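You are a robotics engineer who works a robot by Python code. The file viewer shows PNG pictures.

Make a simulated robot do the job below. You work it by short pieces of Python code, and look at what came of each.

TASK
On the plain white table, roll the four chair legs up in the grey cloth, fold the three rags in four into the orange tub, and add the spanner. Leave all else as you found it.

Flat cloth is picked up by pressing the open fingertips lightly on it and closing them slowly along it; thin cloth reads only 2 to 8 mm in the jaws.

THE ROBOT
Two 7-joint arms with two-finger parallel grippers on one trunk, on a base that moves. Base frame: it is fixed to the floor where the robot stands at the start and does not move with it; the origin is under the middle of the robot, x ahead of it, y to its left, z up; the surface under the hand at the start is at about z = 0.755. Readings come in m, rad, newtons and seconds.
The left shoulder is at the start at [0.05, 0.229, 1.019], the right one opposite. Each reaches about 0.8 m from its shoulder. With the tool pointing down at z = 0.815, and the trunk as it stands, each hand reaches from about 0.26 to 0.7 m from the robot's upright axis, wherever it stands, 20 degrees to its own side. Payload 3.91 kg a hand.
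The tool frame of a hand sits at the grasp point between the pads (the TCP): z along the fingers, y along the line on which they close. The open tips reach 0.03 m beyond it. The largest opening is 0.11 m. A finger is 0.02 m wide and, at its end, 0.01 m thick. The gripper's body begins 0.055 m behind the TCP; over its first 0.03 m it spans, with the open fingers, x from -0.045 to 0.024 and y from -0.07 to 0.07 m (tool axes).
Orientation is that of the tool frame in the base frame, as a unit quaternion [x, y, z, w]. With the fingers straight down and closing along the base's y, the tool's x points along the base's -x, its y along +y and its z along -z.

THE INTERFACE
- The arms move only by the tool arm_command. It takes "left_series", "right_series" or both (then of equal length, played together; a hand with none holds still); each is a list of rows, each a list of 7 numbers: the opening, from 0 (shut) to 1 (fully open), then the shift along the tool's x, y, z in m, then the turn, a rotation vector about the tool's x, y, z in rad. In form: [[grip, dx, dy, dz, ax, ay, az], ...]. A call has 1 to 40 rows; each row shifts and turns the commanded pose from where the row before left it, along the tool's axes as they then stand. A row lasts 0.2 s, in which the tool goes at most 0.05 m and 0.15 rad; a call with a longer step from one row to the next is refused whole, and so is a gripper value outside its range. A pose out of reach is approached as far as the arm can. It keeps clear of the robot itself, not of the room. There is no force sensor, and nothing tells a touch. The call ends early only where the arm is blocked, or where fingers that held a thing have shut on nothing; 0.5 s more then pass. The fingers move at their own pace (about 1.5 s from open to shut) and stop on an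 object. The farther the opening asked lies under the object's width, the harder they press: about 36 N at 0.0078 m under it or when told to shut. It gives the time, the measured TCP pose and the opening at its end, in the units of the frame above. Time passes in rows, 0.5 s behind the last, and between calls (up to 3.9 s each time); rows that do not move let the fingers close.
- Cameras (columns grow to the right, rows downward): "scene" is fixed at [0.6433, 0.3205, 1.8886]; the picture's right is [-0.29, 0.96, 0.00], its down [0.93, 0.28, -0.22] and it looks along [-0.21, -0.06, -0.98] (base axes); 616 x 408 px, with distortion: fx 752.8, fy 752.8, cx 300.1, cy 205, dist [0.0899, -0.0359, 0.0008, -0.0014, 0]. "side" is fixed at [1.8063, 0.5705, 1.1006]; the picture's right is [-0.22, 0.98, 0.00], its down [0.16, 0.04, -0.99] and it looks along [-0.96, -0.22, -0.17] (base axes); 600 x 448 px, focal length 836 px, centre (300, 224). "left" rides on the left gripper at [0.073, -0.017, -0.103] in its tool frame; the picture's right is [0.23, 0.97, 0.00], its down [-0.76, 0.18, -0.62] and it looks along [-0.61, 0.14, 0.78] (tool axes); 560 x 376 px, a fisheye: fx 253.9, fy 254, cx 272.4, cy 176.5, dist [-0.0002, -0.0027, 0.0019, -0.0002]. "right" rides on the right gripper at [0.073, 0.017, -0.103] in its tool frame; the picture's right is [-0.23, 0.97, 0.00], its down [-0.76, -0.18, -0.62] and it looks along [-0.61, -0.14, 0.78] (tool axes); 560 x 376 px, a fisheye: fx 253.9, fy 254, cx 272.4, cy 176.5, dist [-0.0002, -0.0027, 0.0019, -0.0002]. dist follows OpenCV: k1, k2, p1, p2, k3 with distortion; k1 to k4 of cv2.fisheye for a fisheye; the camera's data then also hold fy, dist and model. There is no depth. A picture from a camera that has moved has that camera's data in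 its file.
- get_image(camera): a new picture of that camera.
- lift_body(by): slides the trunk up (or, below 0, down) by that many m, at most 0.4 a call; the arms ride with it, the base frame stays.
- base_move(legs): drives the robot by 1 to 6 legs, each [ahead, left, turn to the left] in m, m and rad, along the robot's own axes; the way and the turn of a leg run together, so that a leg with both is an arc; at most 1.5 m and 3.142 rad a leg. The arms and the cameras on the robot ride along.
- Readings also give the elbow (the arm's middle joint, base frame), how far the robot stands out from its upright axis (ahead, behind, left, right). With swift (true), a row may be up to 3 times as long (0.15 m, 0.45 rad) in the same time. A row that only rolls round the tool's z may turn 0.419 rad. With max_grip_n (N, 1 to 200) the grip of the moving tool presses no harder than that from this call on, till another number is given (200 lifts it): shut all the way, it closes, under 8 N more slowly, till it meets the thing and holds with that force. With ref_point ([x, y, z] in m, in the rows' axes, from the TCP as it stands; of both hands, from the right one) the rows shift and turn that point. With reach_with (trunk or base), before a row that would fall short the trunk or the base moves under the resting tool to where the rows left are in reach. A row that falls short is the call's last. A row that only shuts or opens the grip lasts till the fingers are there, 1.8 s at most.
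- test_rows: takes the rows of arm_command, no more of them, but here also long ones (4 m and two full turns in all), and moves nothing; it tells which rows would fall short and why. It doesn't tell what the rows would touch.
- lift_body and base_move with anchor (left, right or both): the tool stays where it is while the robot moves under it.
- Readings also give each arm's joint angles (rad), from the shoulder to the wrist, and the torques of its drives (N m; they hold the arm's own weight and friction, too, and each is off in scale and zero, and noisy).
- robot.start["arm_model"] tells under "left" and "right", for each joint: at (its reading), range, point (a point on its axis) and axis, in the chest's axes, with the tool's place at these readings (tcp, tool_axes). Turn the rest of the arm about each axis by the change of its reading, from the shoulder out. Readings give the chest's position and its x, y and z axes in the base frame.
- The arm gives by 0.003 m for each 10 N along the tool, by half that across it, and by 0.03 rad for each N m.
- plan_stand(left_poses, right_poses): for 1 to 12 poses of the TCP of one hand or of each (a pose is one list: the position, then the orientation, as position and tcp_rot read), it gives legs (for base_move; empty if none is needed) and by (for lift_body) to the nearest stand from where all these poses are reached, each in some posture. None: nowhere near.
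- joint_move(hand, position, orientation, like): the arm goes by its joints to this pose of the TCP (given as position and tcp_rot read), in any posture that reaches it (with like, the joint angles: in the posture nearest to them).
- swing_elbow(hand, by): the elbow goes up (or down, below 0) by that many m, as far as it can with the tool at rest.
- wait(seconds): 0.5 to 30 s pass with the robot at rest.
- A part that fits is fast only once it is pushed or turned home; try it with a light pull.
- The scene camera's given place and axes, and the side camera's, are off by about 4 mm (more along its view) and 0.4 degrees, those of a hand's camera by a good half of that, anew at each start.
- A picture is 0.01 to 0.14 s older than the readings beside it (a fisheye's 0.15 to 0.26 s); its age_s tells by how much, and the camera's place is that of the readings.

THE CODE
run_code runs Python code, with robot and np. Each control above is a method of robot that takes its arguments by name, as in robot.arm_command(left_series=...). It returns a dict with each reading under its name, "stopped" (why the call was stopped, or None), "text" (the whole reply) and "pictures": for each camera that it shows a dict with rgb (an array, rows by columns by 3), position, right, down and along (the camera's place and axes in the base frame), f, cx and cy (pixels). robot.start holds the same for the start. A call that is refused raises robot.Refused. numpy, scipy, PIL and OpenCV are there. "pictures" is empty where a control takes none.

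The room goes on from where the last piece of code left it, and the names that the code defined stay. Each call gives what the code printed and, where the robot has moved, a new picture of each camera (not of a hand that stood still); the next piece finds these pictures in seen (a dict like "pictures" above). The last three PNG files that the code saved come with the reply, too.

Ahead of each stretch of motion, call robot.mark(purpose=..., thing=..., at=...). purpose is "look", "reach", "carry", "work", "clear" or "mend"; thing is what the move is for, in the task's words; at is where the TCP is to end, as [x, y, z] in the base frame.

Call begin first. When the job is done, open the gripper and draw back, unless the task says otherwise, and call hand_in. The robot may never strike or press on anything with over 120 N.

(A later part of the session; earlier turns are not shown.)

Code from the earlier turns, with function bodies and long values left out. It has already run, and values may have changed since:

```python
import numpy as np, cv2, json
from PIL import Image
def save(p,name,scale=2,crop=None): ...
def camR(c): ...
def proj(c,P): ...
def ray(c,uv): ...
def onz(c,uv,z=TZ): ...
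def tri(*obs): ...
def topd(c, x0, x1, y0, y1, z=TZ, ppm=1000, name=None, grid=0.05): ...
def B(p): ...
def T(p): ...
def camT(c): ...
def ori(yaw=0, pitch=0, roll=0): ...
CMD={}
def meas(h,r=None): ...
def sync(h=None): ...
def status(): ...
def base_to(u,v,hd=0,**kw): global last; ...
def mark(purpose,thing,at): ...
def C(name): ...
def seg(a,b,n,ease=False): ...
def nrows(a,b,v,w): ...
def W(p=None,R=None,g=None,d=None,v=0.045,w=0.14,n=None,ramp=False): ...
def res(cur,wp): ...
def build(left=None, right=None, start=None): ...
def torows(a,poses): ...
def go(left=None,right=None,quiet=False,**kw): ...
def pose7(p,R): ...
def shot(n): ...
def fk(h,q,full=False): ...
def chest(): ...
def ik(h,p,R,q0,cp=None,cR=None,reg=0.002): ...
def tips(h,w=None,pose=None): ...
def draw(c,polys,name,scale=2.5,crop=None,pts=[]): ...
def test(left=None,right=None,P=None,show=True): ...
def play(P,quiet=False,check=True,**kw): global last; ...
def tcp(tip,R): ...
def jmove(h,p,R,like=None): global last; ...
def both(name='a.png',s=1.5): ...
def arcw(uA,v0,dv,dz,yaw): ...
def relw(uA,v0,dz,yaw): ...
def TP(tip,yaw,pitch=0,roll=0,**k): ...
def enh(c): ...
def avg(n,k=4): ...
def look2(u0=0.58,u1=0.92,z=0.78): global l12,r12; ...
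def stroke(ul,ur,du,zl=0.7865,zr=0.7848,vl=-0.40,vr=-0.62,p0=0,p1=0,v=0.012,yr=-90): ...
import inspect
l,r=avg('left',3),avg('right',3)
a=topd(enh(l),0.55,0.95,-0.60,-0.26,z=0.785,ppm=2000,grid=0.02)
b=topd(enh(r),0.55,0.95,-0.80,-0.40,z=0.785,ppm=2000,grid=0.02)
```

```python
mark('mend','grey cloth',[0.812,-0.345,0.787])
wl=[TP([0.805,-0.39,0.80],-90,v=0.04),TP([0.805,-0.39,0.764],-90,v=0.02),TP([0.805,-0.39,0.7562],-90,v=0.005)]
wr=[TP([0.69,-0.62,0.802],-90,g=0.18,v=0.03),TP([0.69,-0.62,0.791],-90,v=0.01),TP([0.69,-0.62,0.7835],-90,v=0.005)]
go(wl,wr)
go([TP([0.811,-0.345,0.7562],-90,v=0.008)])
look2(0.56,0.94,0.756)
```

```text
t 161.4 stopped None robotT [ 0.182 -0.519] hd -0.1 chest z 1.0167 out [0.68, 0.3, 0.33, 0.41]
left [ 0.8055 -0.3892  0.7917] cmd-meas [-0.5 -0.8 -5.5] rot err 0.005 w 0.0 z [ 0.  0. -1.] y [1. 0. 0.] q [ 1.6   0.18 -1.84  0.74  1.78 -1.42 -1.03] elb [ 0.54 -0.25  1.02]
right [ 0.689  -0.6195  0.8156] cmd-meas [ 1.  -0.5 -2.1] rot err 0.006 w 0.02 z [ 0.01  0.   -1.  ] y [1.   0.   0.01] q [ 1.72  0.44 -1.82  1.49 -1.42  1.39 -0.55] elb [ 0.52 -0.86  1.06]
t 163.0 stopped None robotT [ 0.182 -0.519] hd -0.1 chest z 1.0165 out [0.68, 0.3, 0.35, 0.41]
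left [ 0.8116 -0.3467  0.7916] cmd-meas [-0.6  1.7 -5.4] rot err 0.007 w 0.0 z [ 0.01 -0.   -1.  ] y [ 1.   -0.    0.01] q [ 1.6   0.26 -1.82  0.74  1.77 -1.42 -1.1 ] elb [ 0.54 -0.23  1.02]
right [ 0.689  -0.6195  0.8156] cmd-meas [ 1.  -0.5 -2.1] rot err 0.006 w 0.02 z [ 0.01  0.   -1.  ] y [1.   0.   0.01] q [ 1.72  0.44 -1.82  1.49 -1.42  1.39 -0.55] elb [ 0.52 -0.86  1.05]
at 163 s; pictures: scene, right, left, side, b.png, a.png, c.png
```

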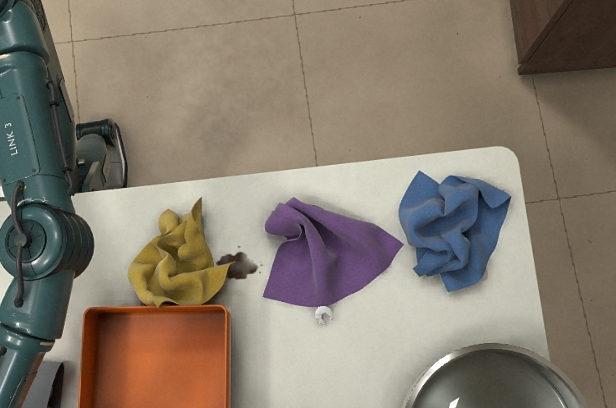

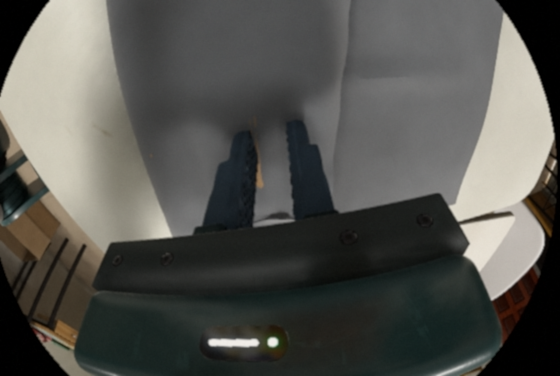

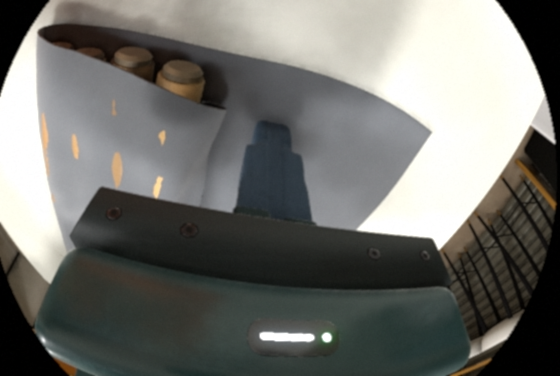

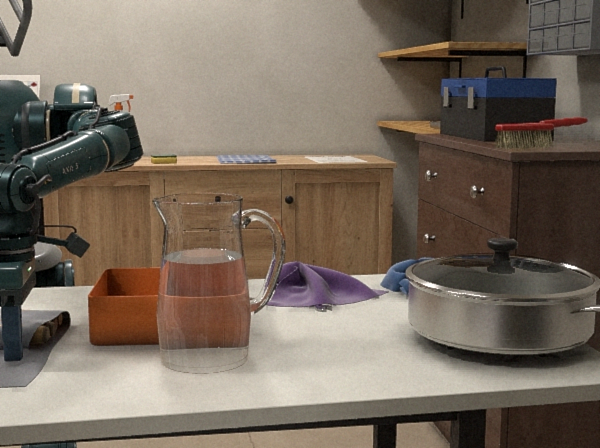

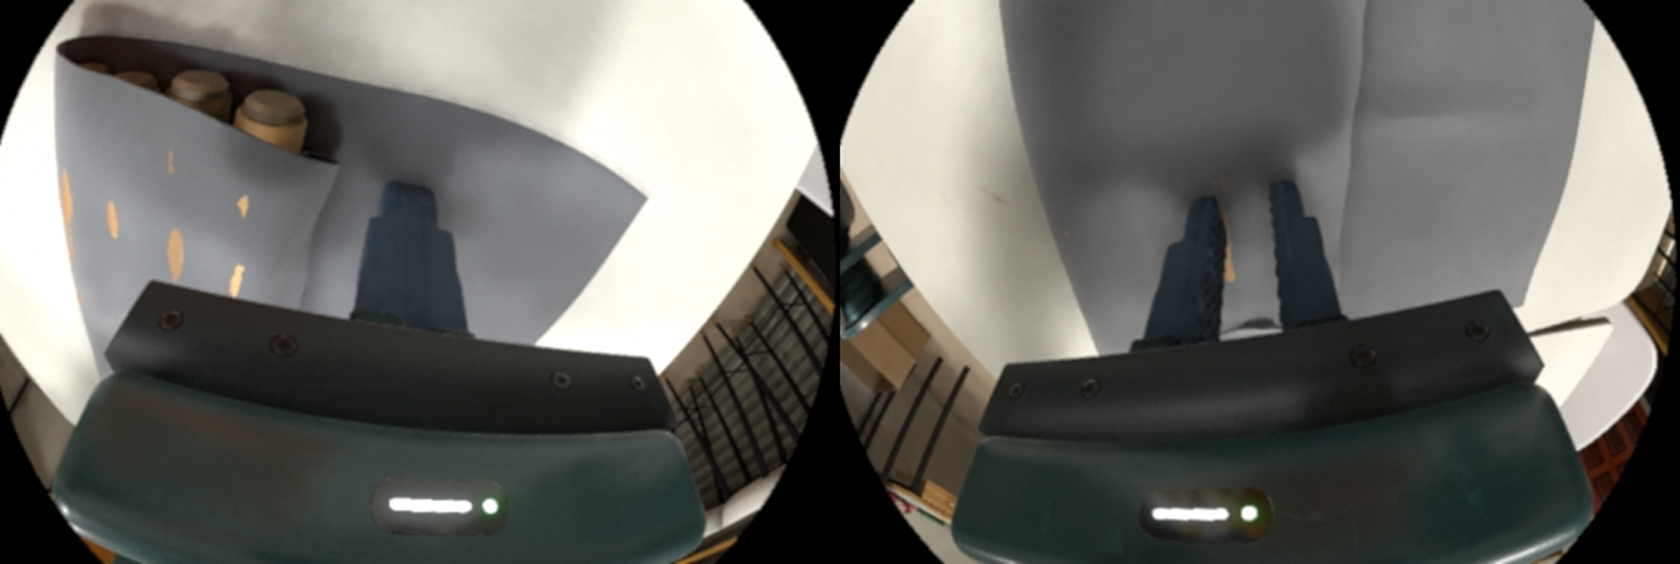

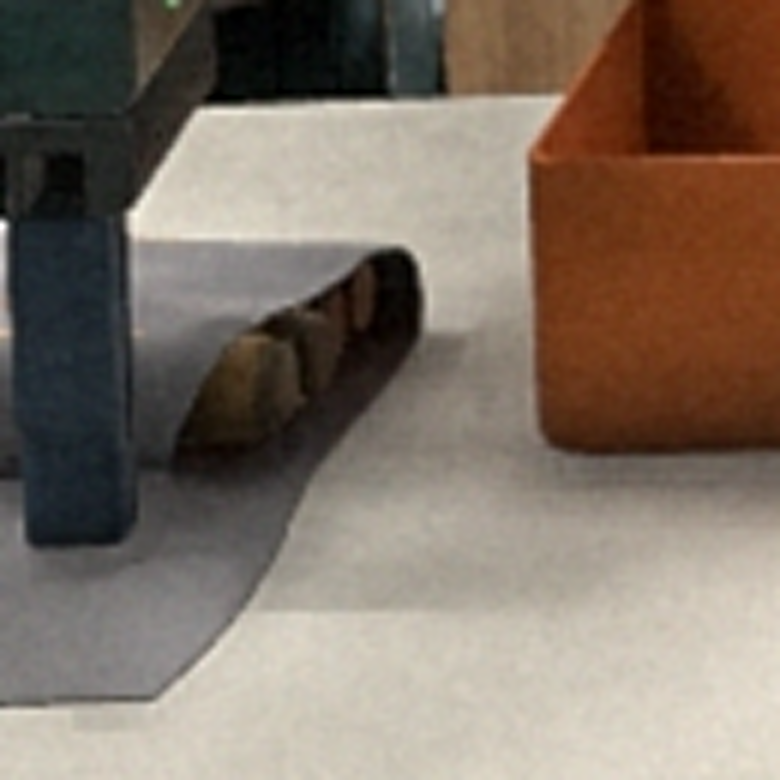

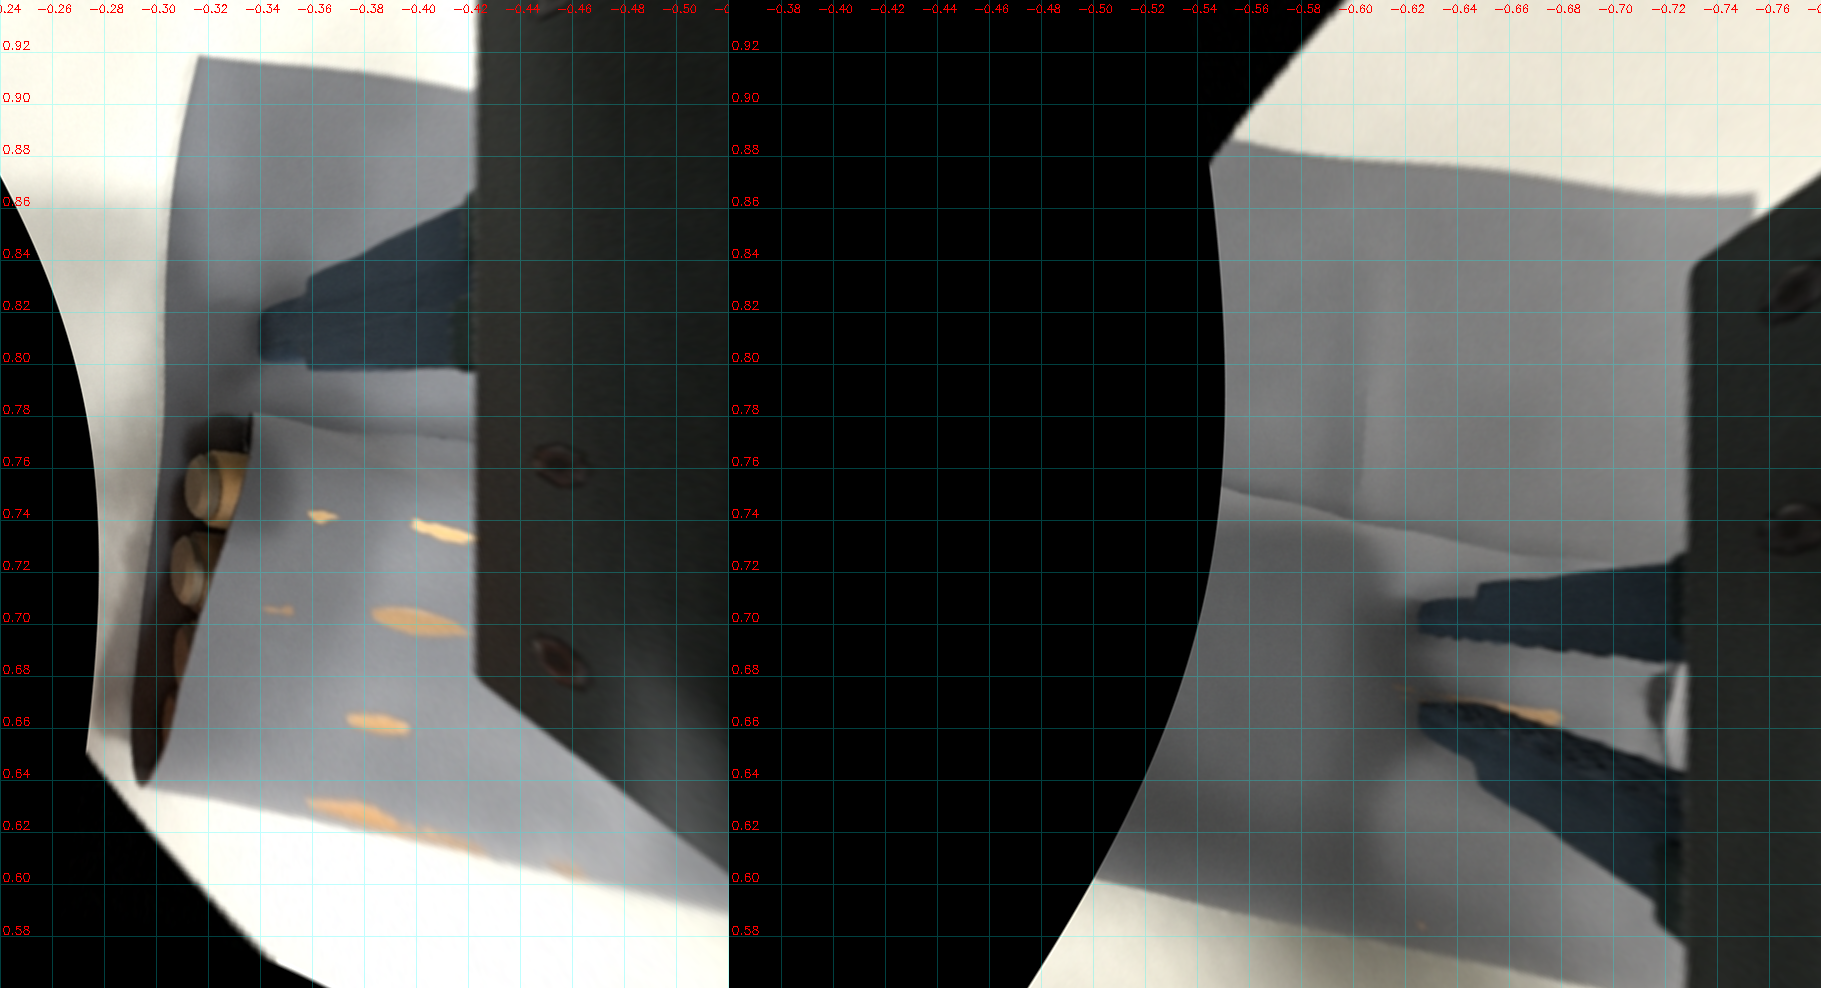

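```python
mark('mend','grey cloth',[0.757,-0.362,0.819])
go([TP([0.811,-0.347,0.772],-90,v=0.016),TP([0.80,-0.355,0.803],-90,v=0.035),TP([0.751,-0.392,0.803],-90,v=0.035),TP([0.751,-0.392,0.7885],-90,v=0.006)])
e=(CMD['left'][0]-meas('left')[0])[2]
zc=meas('left')[0][2]-0.03
print(e,zc)
z=min(0.7885,zc)-0.001 if e>-0.0008 else zc-0.001
go([TP([0.751,-0.392,z],-90,n=1),TP([0.757,-0.362,z],-90,v=0.008)])
look2(0.56,0.94,0.78)
```

```text
t 164.6 stopped None robotT [ 0.182 -0.519] hd -0.1 chest z 1.0169 out [0.62, 0.3, 0.39, 0.41]
left [ 0.7512 -0.392   0.8199] cmd-meas [-0.2 -0.  -1.4] rot err 0.002 w 0.0 z [ 0. -0. -1.] y [1. 0. 0.] q [ 1.7   0.37 -1.84  1.18  1.77 -1.42 -0.79] elb [ 0.53 -0.2   1.05]
right [ 0.6894 -0.6194  0.8159] cmd-meas [ 0.6 -0.6 -2.4] rot err 0.006 w 0.02 z [ 0.01  0.   -1.  ] y [1.   0.   0.01] q [ 1.72  0.44 -1.82  1.49 -1.42  1.39 -0.55] elb [ 0.52 -0.86  1.05]
-0.0013999999999999568 0.7898999999999999
t 166.0 stopped None robotT [ 0.183 -0.519] hd -0.1 chest z 1.0168 out [0.63, 0.3, 0.4, 0.41]
left [ 0.7579 -0.3609  0.8199] cmd-meas [-0.9 -1.1 -1. ] rot err 0.005 w 0.0 z [ 0. -0. -1.] y [1. 0. 0.] q [ 1.7   0.42 -1.83  1.17  1.76 -1.43 -0.85] elb [ 0.52 -0.18  1.05]
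right [ 0.6895 -0.6193  0.8156] cmd-meas [ 0.5 -0.7 -2.1] rot err 0.006 w 0.02 z [ 0.01  0.   -1.  ] y [1.   0.   0.01] q [ 1.72  0.44 -1.82  1.49 -1.42  1.39 -0.55] elb [ 0.52 -0.86  1.05]
at 166 s; pictures: scene, left, side, b.png, a.png, c.png
```

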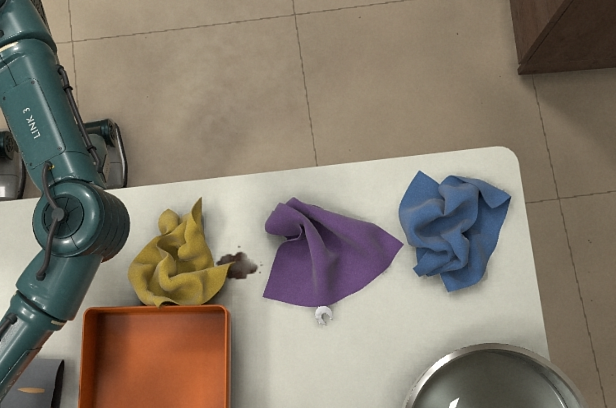

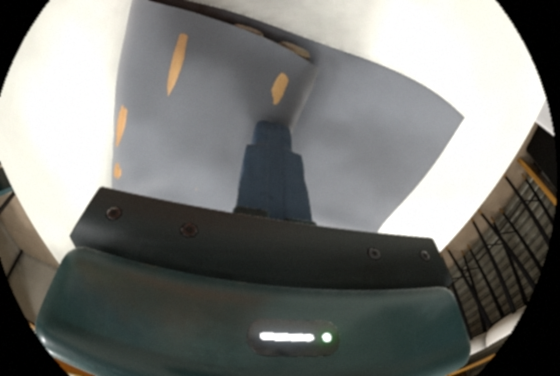

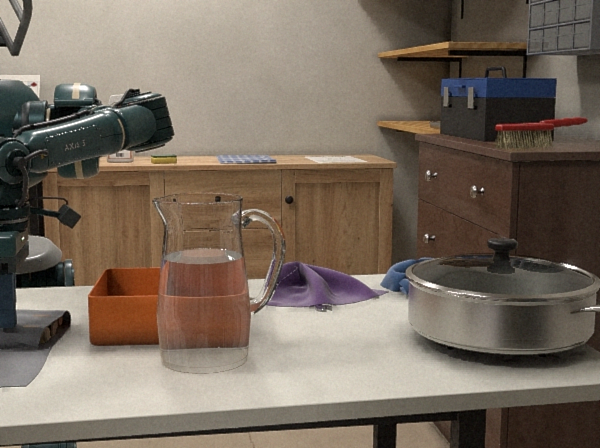

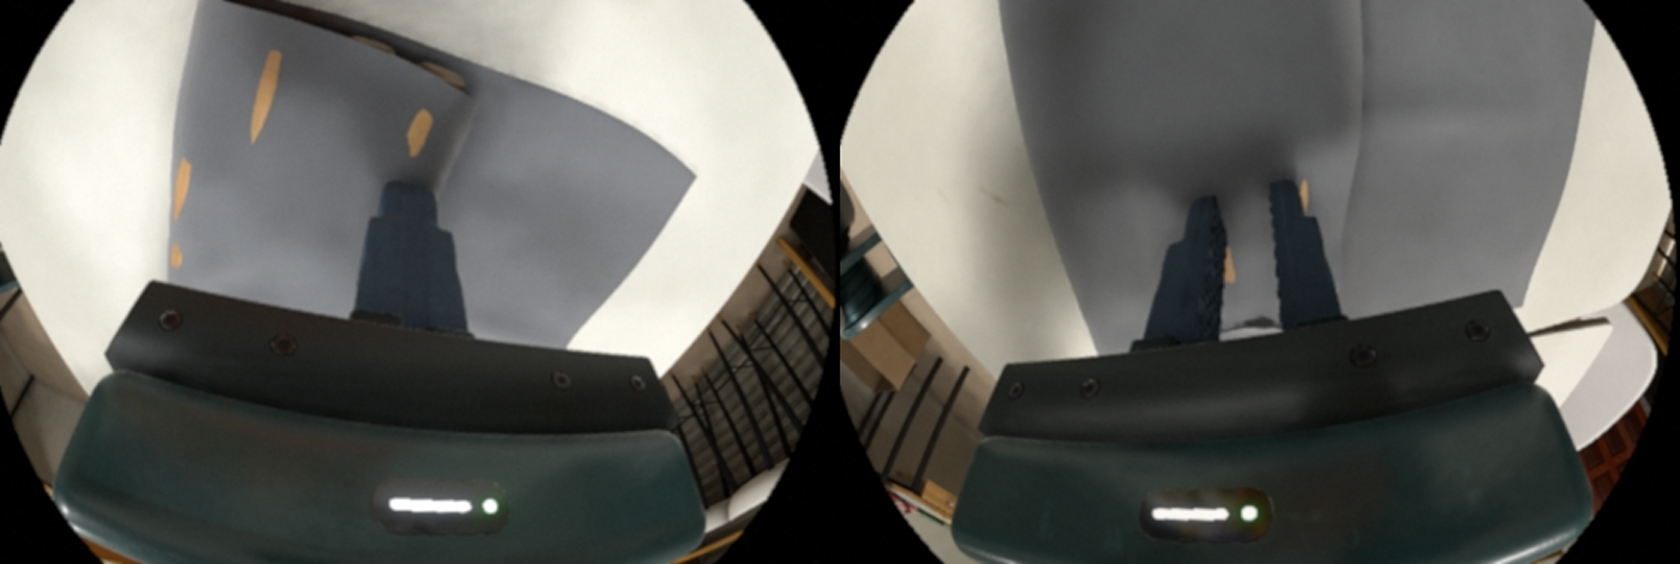

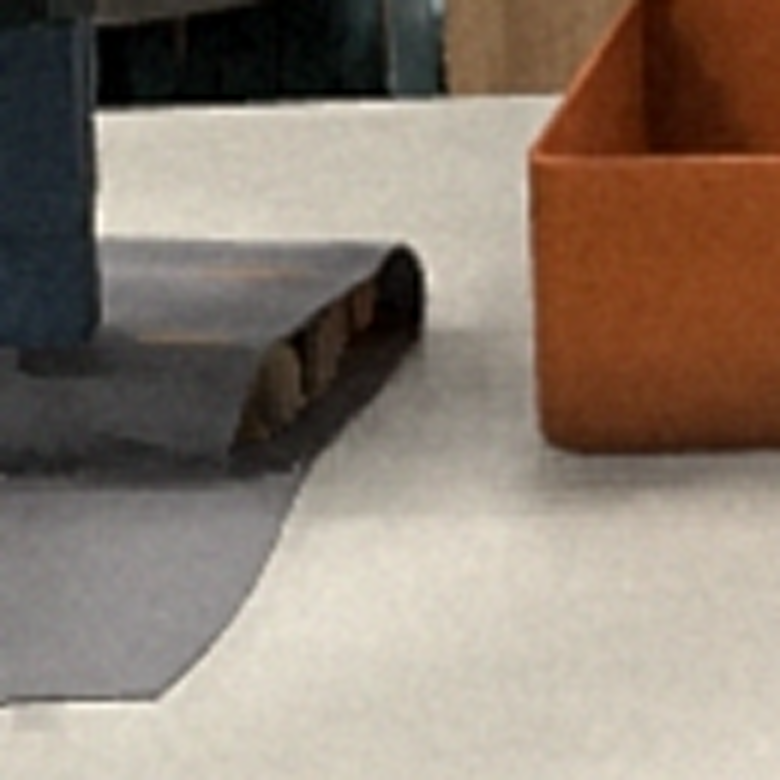

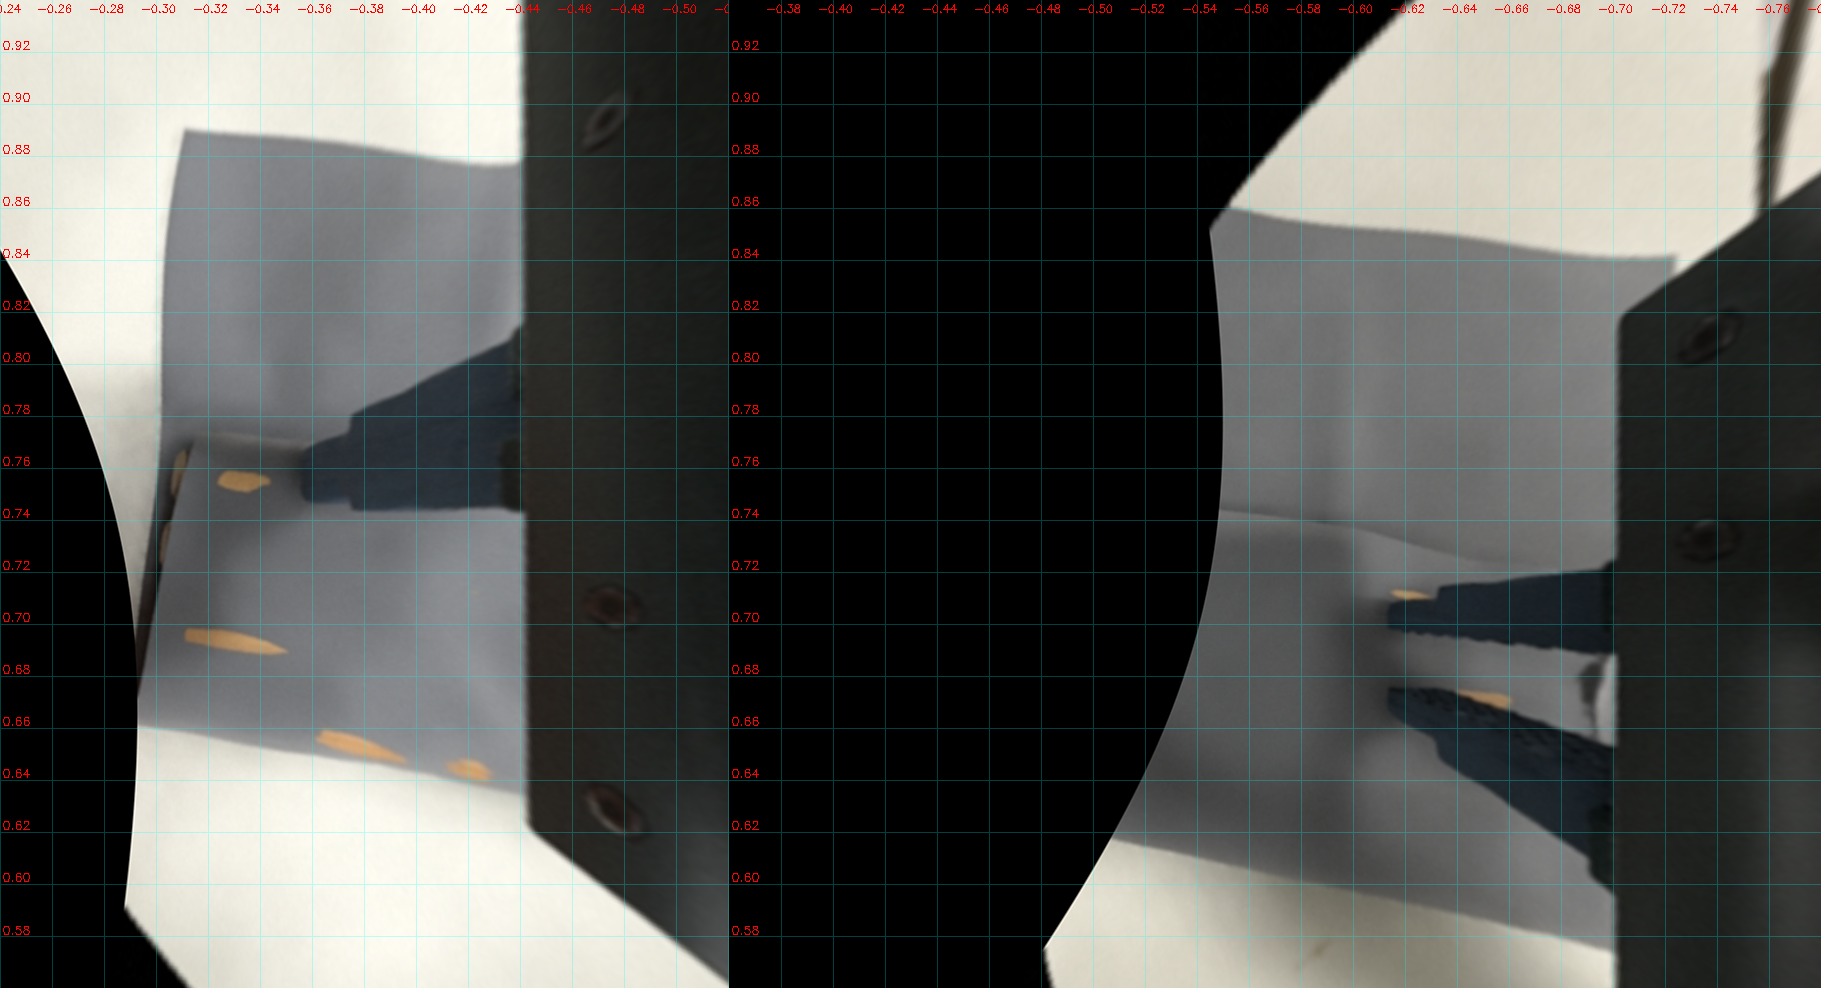

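```python
mark('work','chair legs in the grey cloth',[0.74,-0.408,0.817])
wl=[TP([0.757,-0.362,0.803],-90,v=0.02),TP([0.66,-0.40,0.803],-90,v=0.045),TP([0.66,-0.40,0.7868],-90,v=0.007),TP([0.735,-0.408,0.7878],-90,v=0.012)]
wr=[TP([0.69,-0.62,0.801],-90,v=0.02),TP([0.615,-0.62,0.801],-90,g=0,v=0.045),TP([0.615,-0.62,0.7838],-90,v=0.007),TP([0.705,-0.629,0.7845],-90,v=0.012)]
go(wl,wr)
look2(0.56,0.94,0.78)
```

```text
t 169.5 stopped None robotT [ 0.182 -0.519] hd -0.1 chest z 1.0164 out [0.61, 0.3, 0.39, 0.41]
left [ 0.7355 -0.408   0.8188] cmd-meas [-0.5 -0.  -1. ] rot err 0.002 w 0.0 z [-0. -0. -1.] y [ 1.  0. -0.] q [ 1.72  0.36 -1.85  1.25  1.78 -1.4  -0.72] elb [ 0.53 -0.2   1.06]
right [ 0.7042 -0.6281  0.8147] cmd-meas [ 0.8 -0.9 -0.2] rot err 0.002 w 0.0 z [ 0.  0. -1.] y [1. 0. 0.] q [ 1.71  0.43 -1.82  1.43 -1.42  1.4  -0.61] elb [ 0.52 -0.86  1.05]
at 170 s; pictures: scene, right, left, side, b.png, a.png, c.png
```

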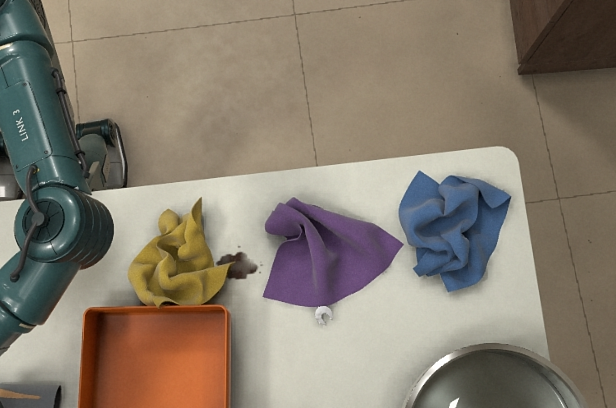

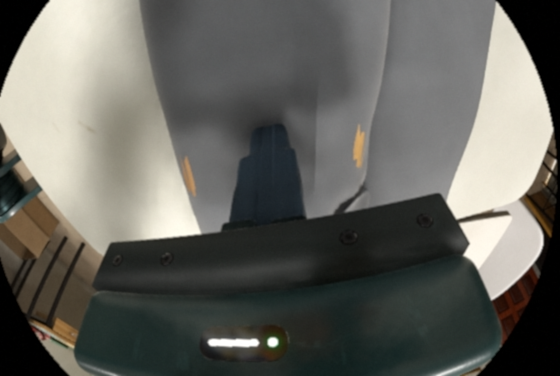

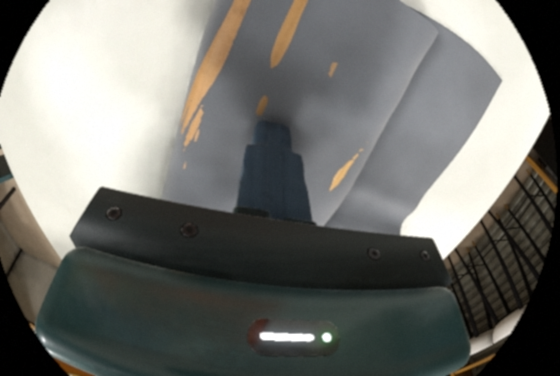

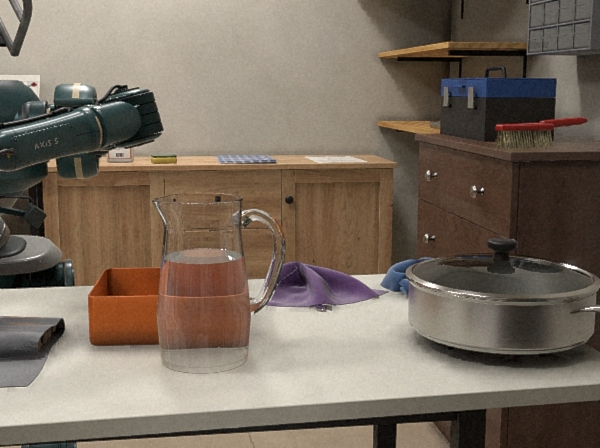

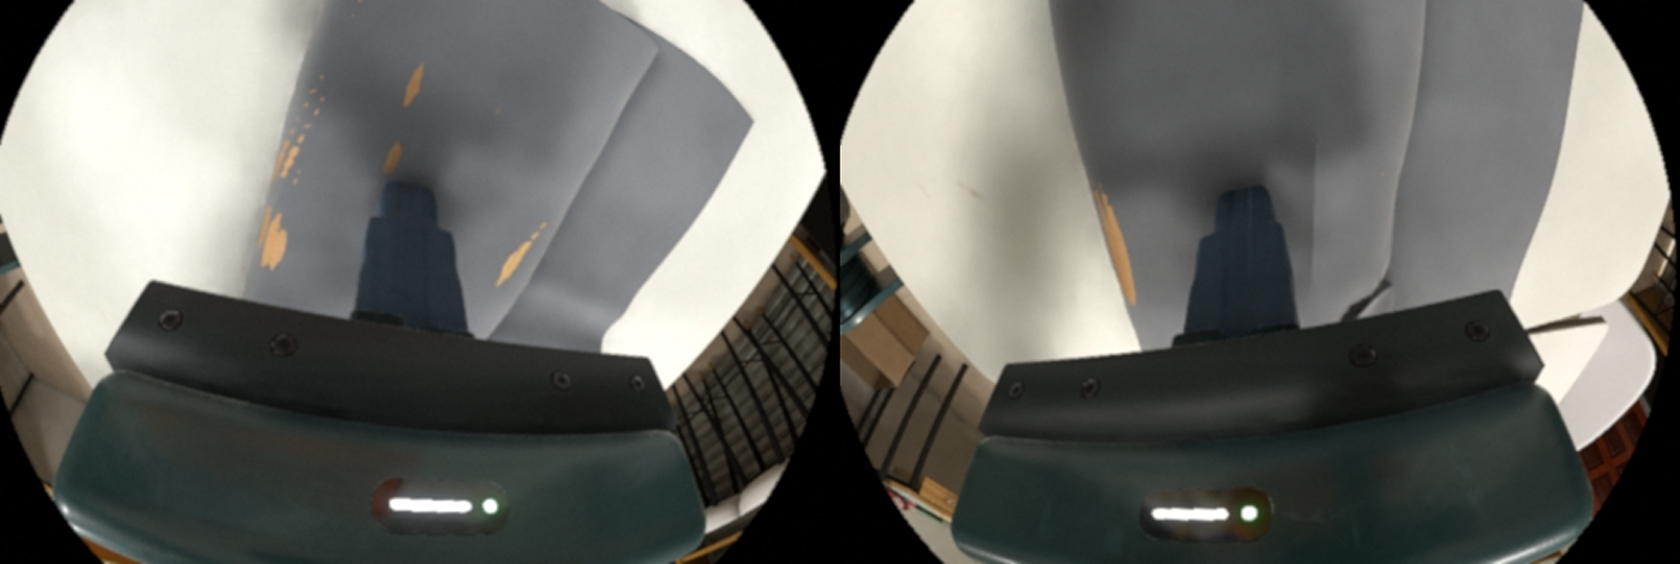

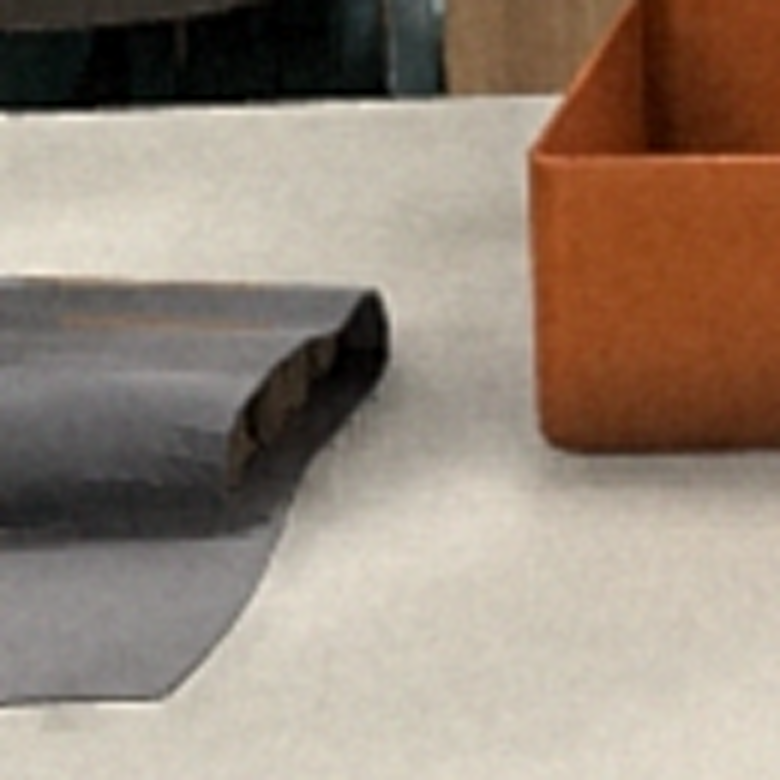

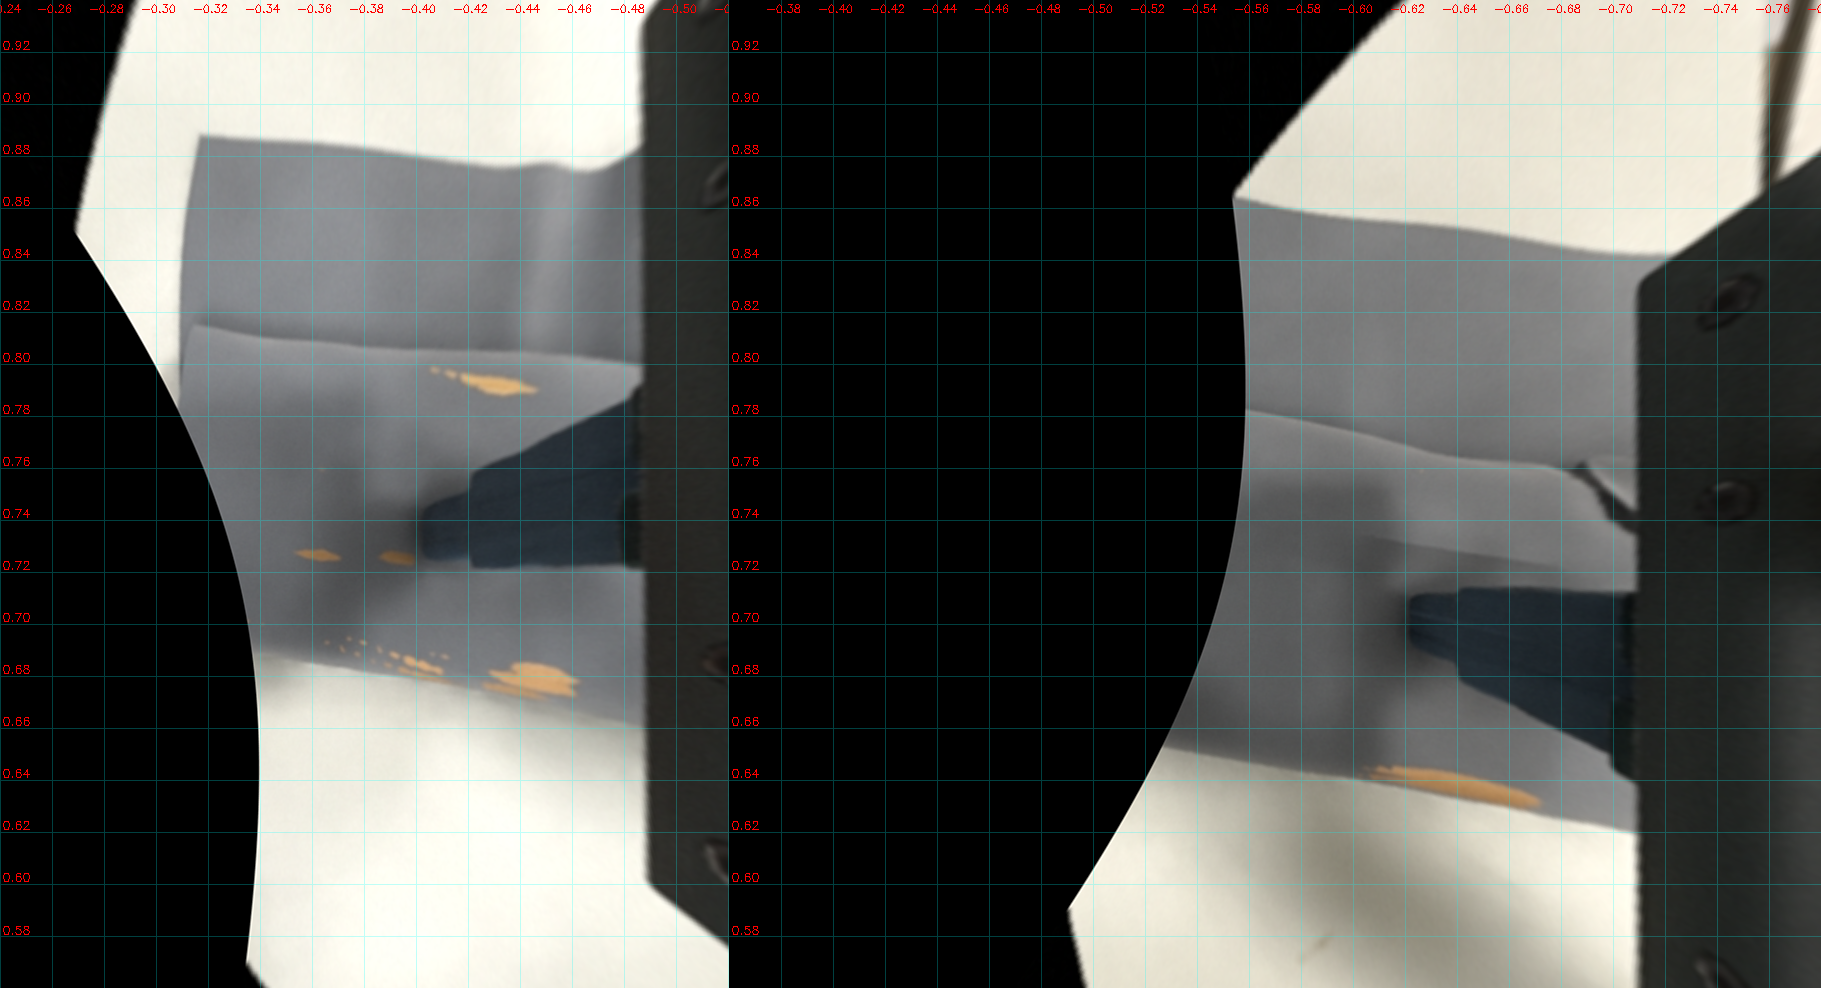

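```python
mark('work','chair legs in the grey cloth',[0.805,-0.413,0.819])
go([TP([0.805,-0.413,0.7898],-90,v=0.012)],[TP([0.792,-0.634,0.7855],-90,v=0.012)])
look2(0.62,0.96,0.78)
```

```text
t 171.9 stopped None robotT [ 0.182 -0.519] hd -0.1 chest z 1.0164 out [0.68, 0.3, 0.31, 0.34]
left [ 0.8063 -0.4129  0.8202] cmd-meas [-1.3 -0.1 -0.4] rot err 0.003 w 0.0 z [ 0. -0. -1.] y [1. 0. 0.] q [ 1.64  0.12 -1.8   0.7   1.78 -1.48 -1.01] elb [ 0.54 -0.27  1.03]
right [ 0.7919 -0.6333  0.8171] cmd-meas [ 0.1 -0.7 -1.6] rot err 0.006 w 0.0 z [ 0.01 -0.   -1.  ] y [1.   0.   0.01] q [ 1.64  0.21 -1.78  0.86 -1.39  1.46 -0.94] elb [ 0.54 -0.79  1.03]
at 172 s; pictures: scene, right, left, side, b.png, a.png, c.png
```

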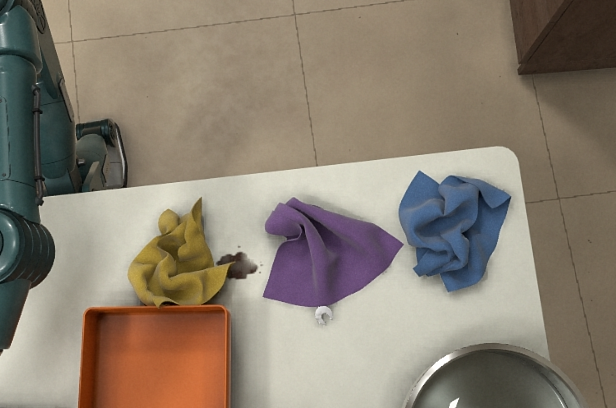

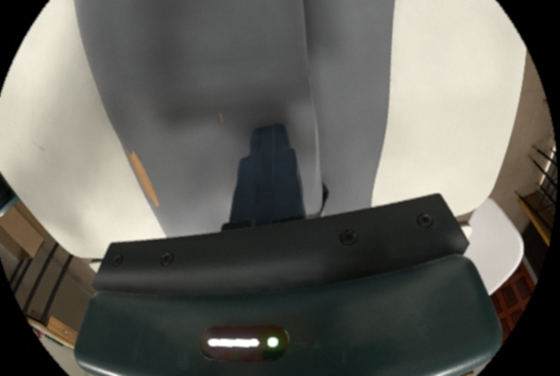

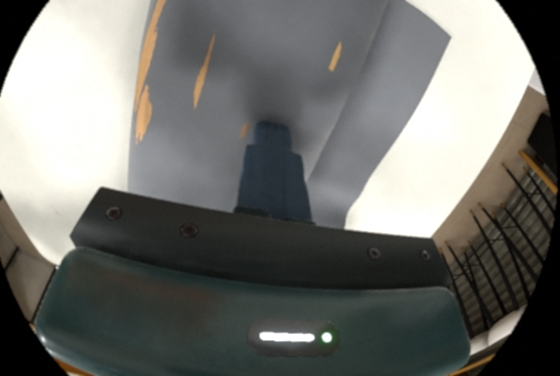

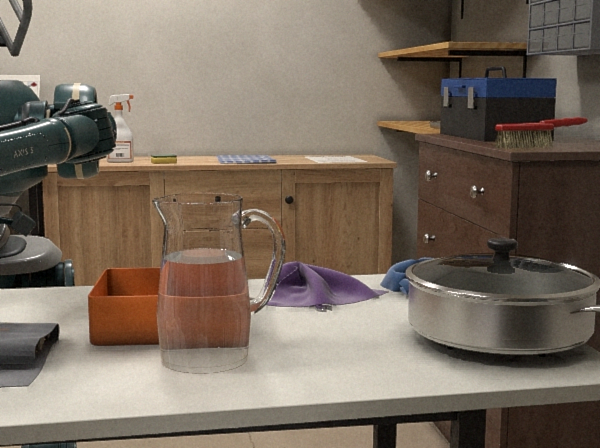

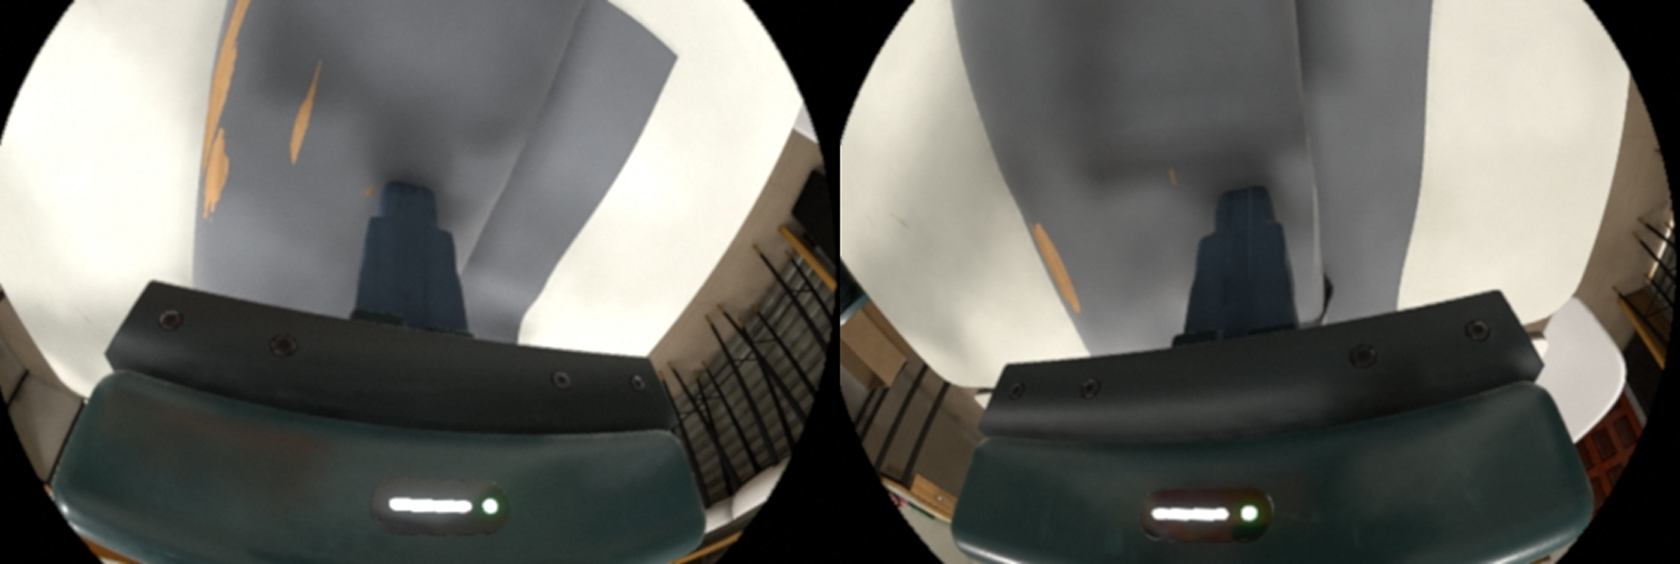

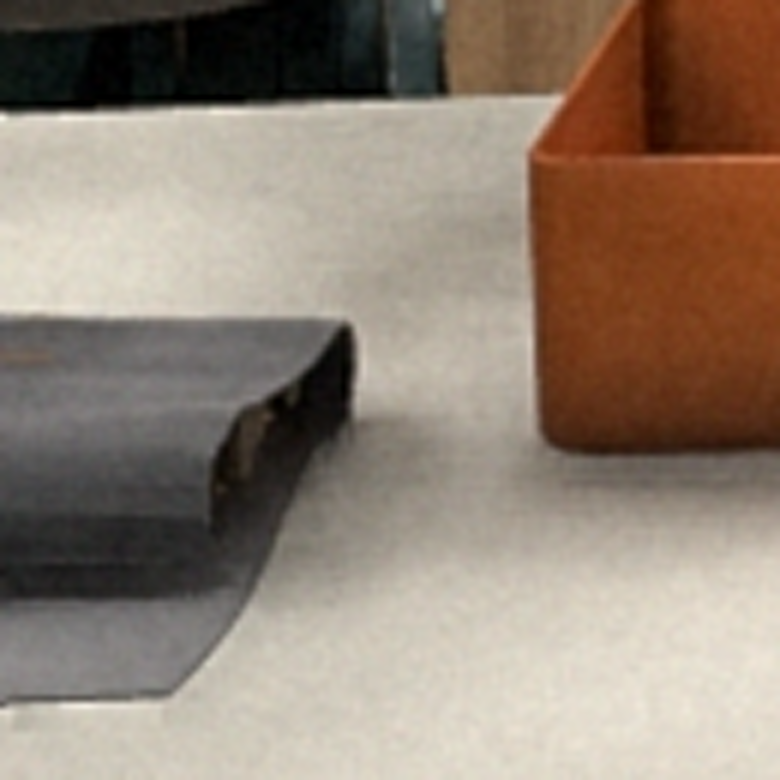

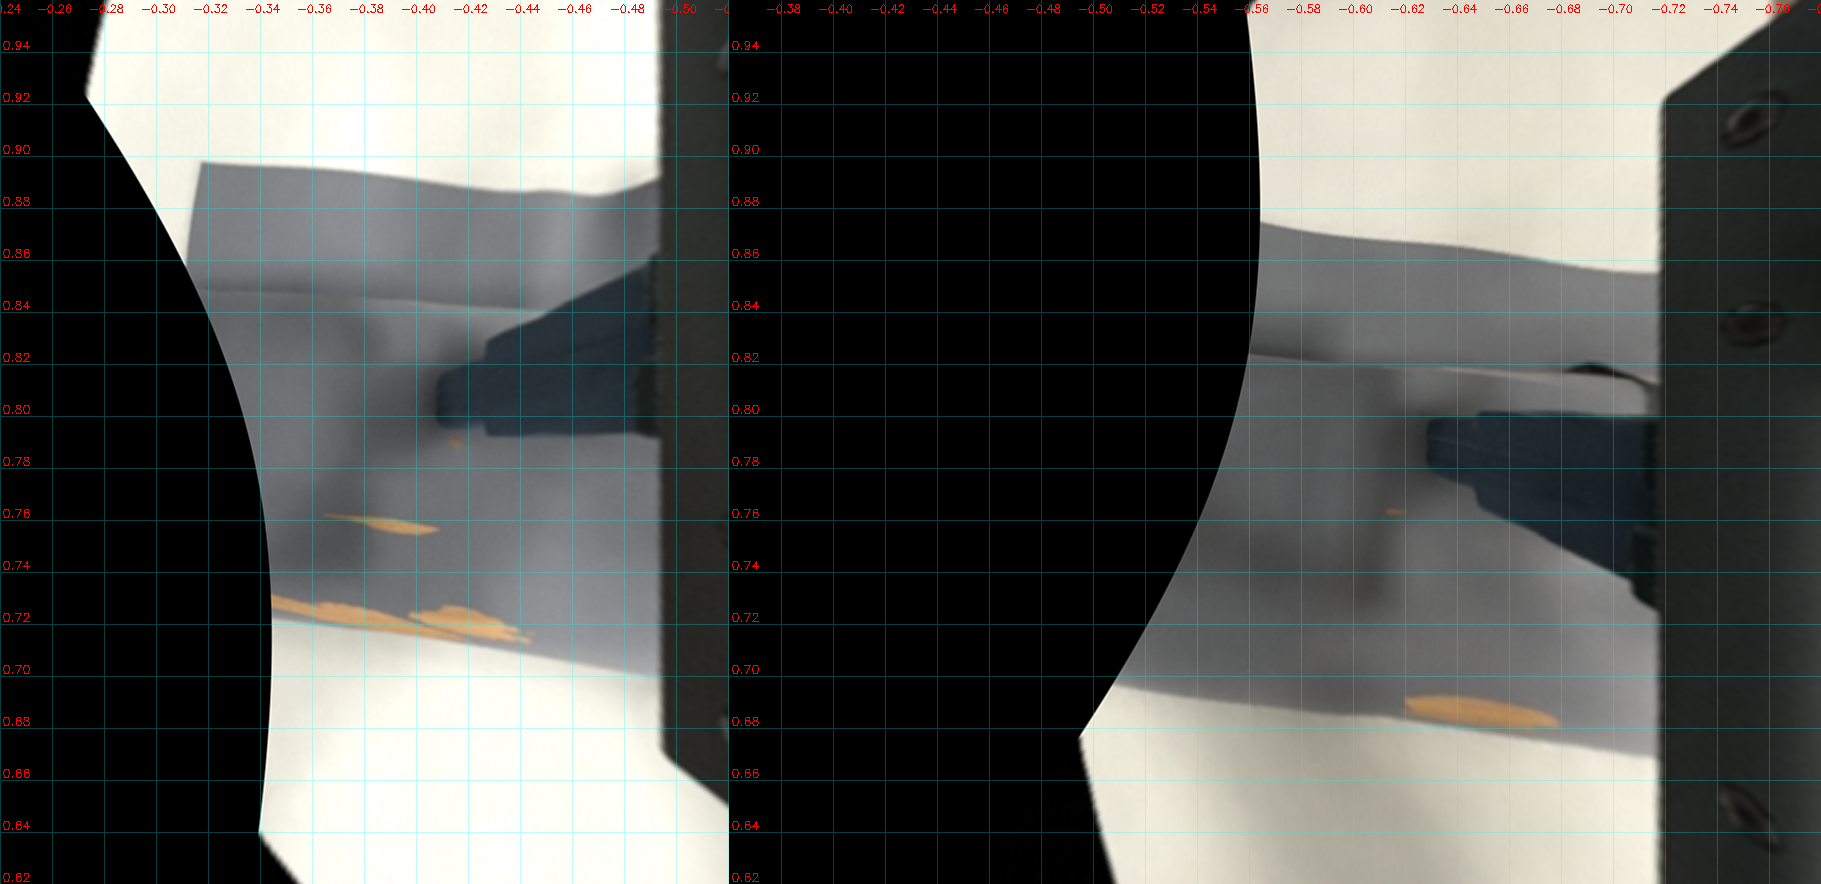

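```python
def zt(z,p): return z+0.010*np.sin(np.radians(p))
for ue,pe in ((0.90,25),(0.915,30),(0.93,35)):
    wl=[TP([0.806,-0.413,0.805],-90,v=0.02),TP([0.733,-0.41,0.805],-90,v=0.045),TP([0.733,-0.41,0.788],-90,v=0.007),TP([0.81,-0.416,zt(0.789,12)],-90,12,v=0.012),TP([ue,-0.424,zt(0.790,pe)],-90,pe,v=0.012)]
    wr=[TP([0.792,-0.633,0.802],-90,v=0.02),TP([0.702,-0.63,0.802],-90,v=0.045),TP([0.702,-0.63,0.785],-90,v=0.007),TP([0.785,-0.636,zt(0.786,12)],-90,12,v=0.012),TP([ue-0.02,-0.644,zt(0.787,pe)],-90,pe,v=0.012)]
    try: print(ue,pe,test(wl,wr))
    except Exception as e: print(ue,pe,e)
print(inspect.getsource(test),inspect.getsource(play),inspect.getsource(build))
```

```text
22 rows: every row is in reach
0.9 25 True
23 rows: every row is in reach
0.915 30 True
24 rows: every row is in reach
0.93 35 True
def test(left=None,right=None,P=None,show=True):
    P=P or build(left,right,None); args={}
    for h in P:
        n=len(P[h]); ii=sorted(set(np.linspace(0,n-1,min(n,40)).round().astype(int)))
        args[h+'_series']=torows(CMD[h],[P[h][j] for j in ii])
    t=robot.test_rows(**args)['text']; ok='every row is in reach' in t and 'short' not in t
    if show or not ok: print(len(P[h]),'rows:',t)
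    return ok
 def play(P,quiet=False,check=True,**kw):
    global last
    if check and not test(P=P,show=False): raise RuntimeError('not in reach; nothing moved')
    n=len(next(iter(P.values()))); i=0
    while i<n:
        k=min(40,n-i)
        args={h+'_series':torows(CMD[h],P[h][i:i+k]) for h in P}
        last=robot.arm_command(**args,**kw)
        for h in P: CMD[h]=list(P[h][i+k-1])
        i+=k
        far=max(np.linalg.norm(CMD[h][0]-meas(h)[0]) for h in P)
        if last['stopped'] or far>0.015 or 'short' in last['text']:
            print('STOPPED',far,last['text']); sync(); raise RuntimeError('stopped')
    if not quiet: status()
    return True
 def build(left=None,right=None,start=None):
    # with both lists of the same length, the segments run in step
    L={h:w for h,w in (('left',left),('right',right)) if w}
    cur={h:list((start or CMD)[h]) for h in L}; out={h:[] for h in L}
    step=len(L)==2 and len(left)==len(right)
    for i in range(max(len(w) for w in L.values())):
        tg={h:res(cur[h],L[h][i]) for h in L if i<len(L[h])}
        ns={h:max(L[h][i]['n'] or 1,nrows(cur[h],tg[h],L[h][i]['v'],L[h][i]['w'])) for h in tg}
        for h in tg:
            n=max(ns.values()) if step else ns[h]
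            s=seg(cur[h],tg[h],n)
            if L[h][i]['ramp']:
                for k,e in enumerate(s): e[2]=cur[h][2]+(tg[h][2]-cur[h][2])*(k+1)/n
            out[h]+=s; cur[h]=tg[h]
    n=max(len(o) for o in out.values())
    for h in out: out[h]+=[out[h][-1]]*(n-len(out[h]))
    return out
at 172 s; pictures: scene, side
```

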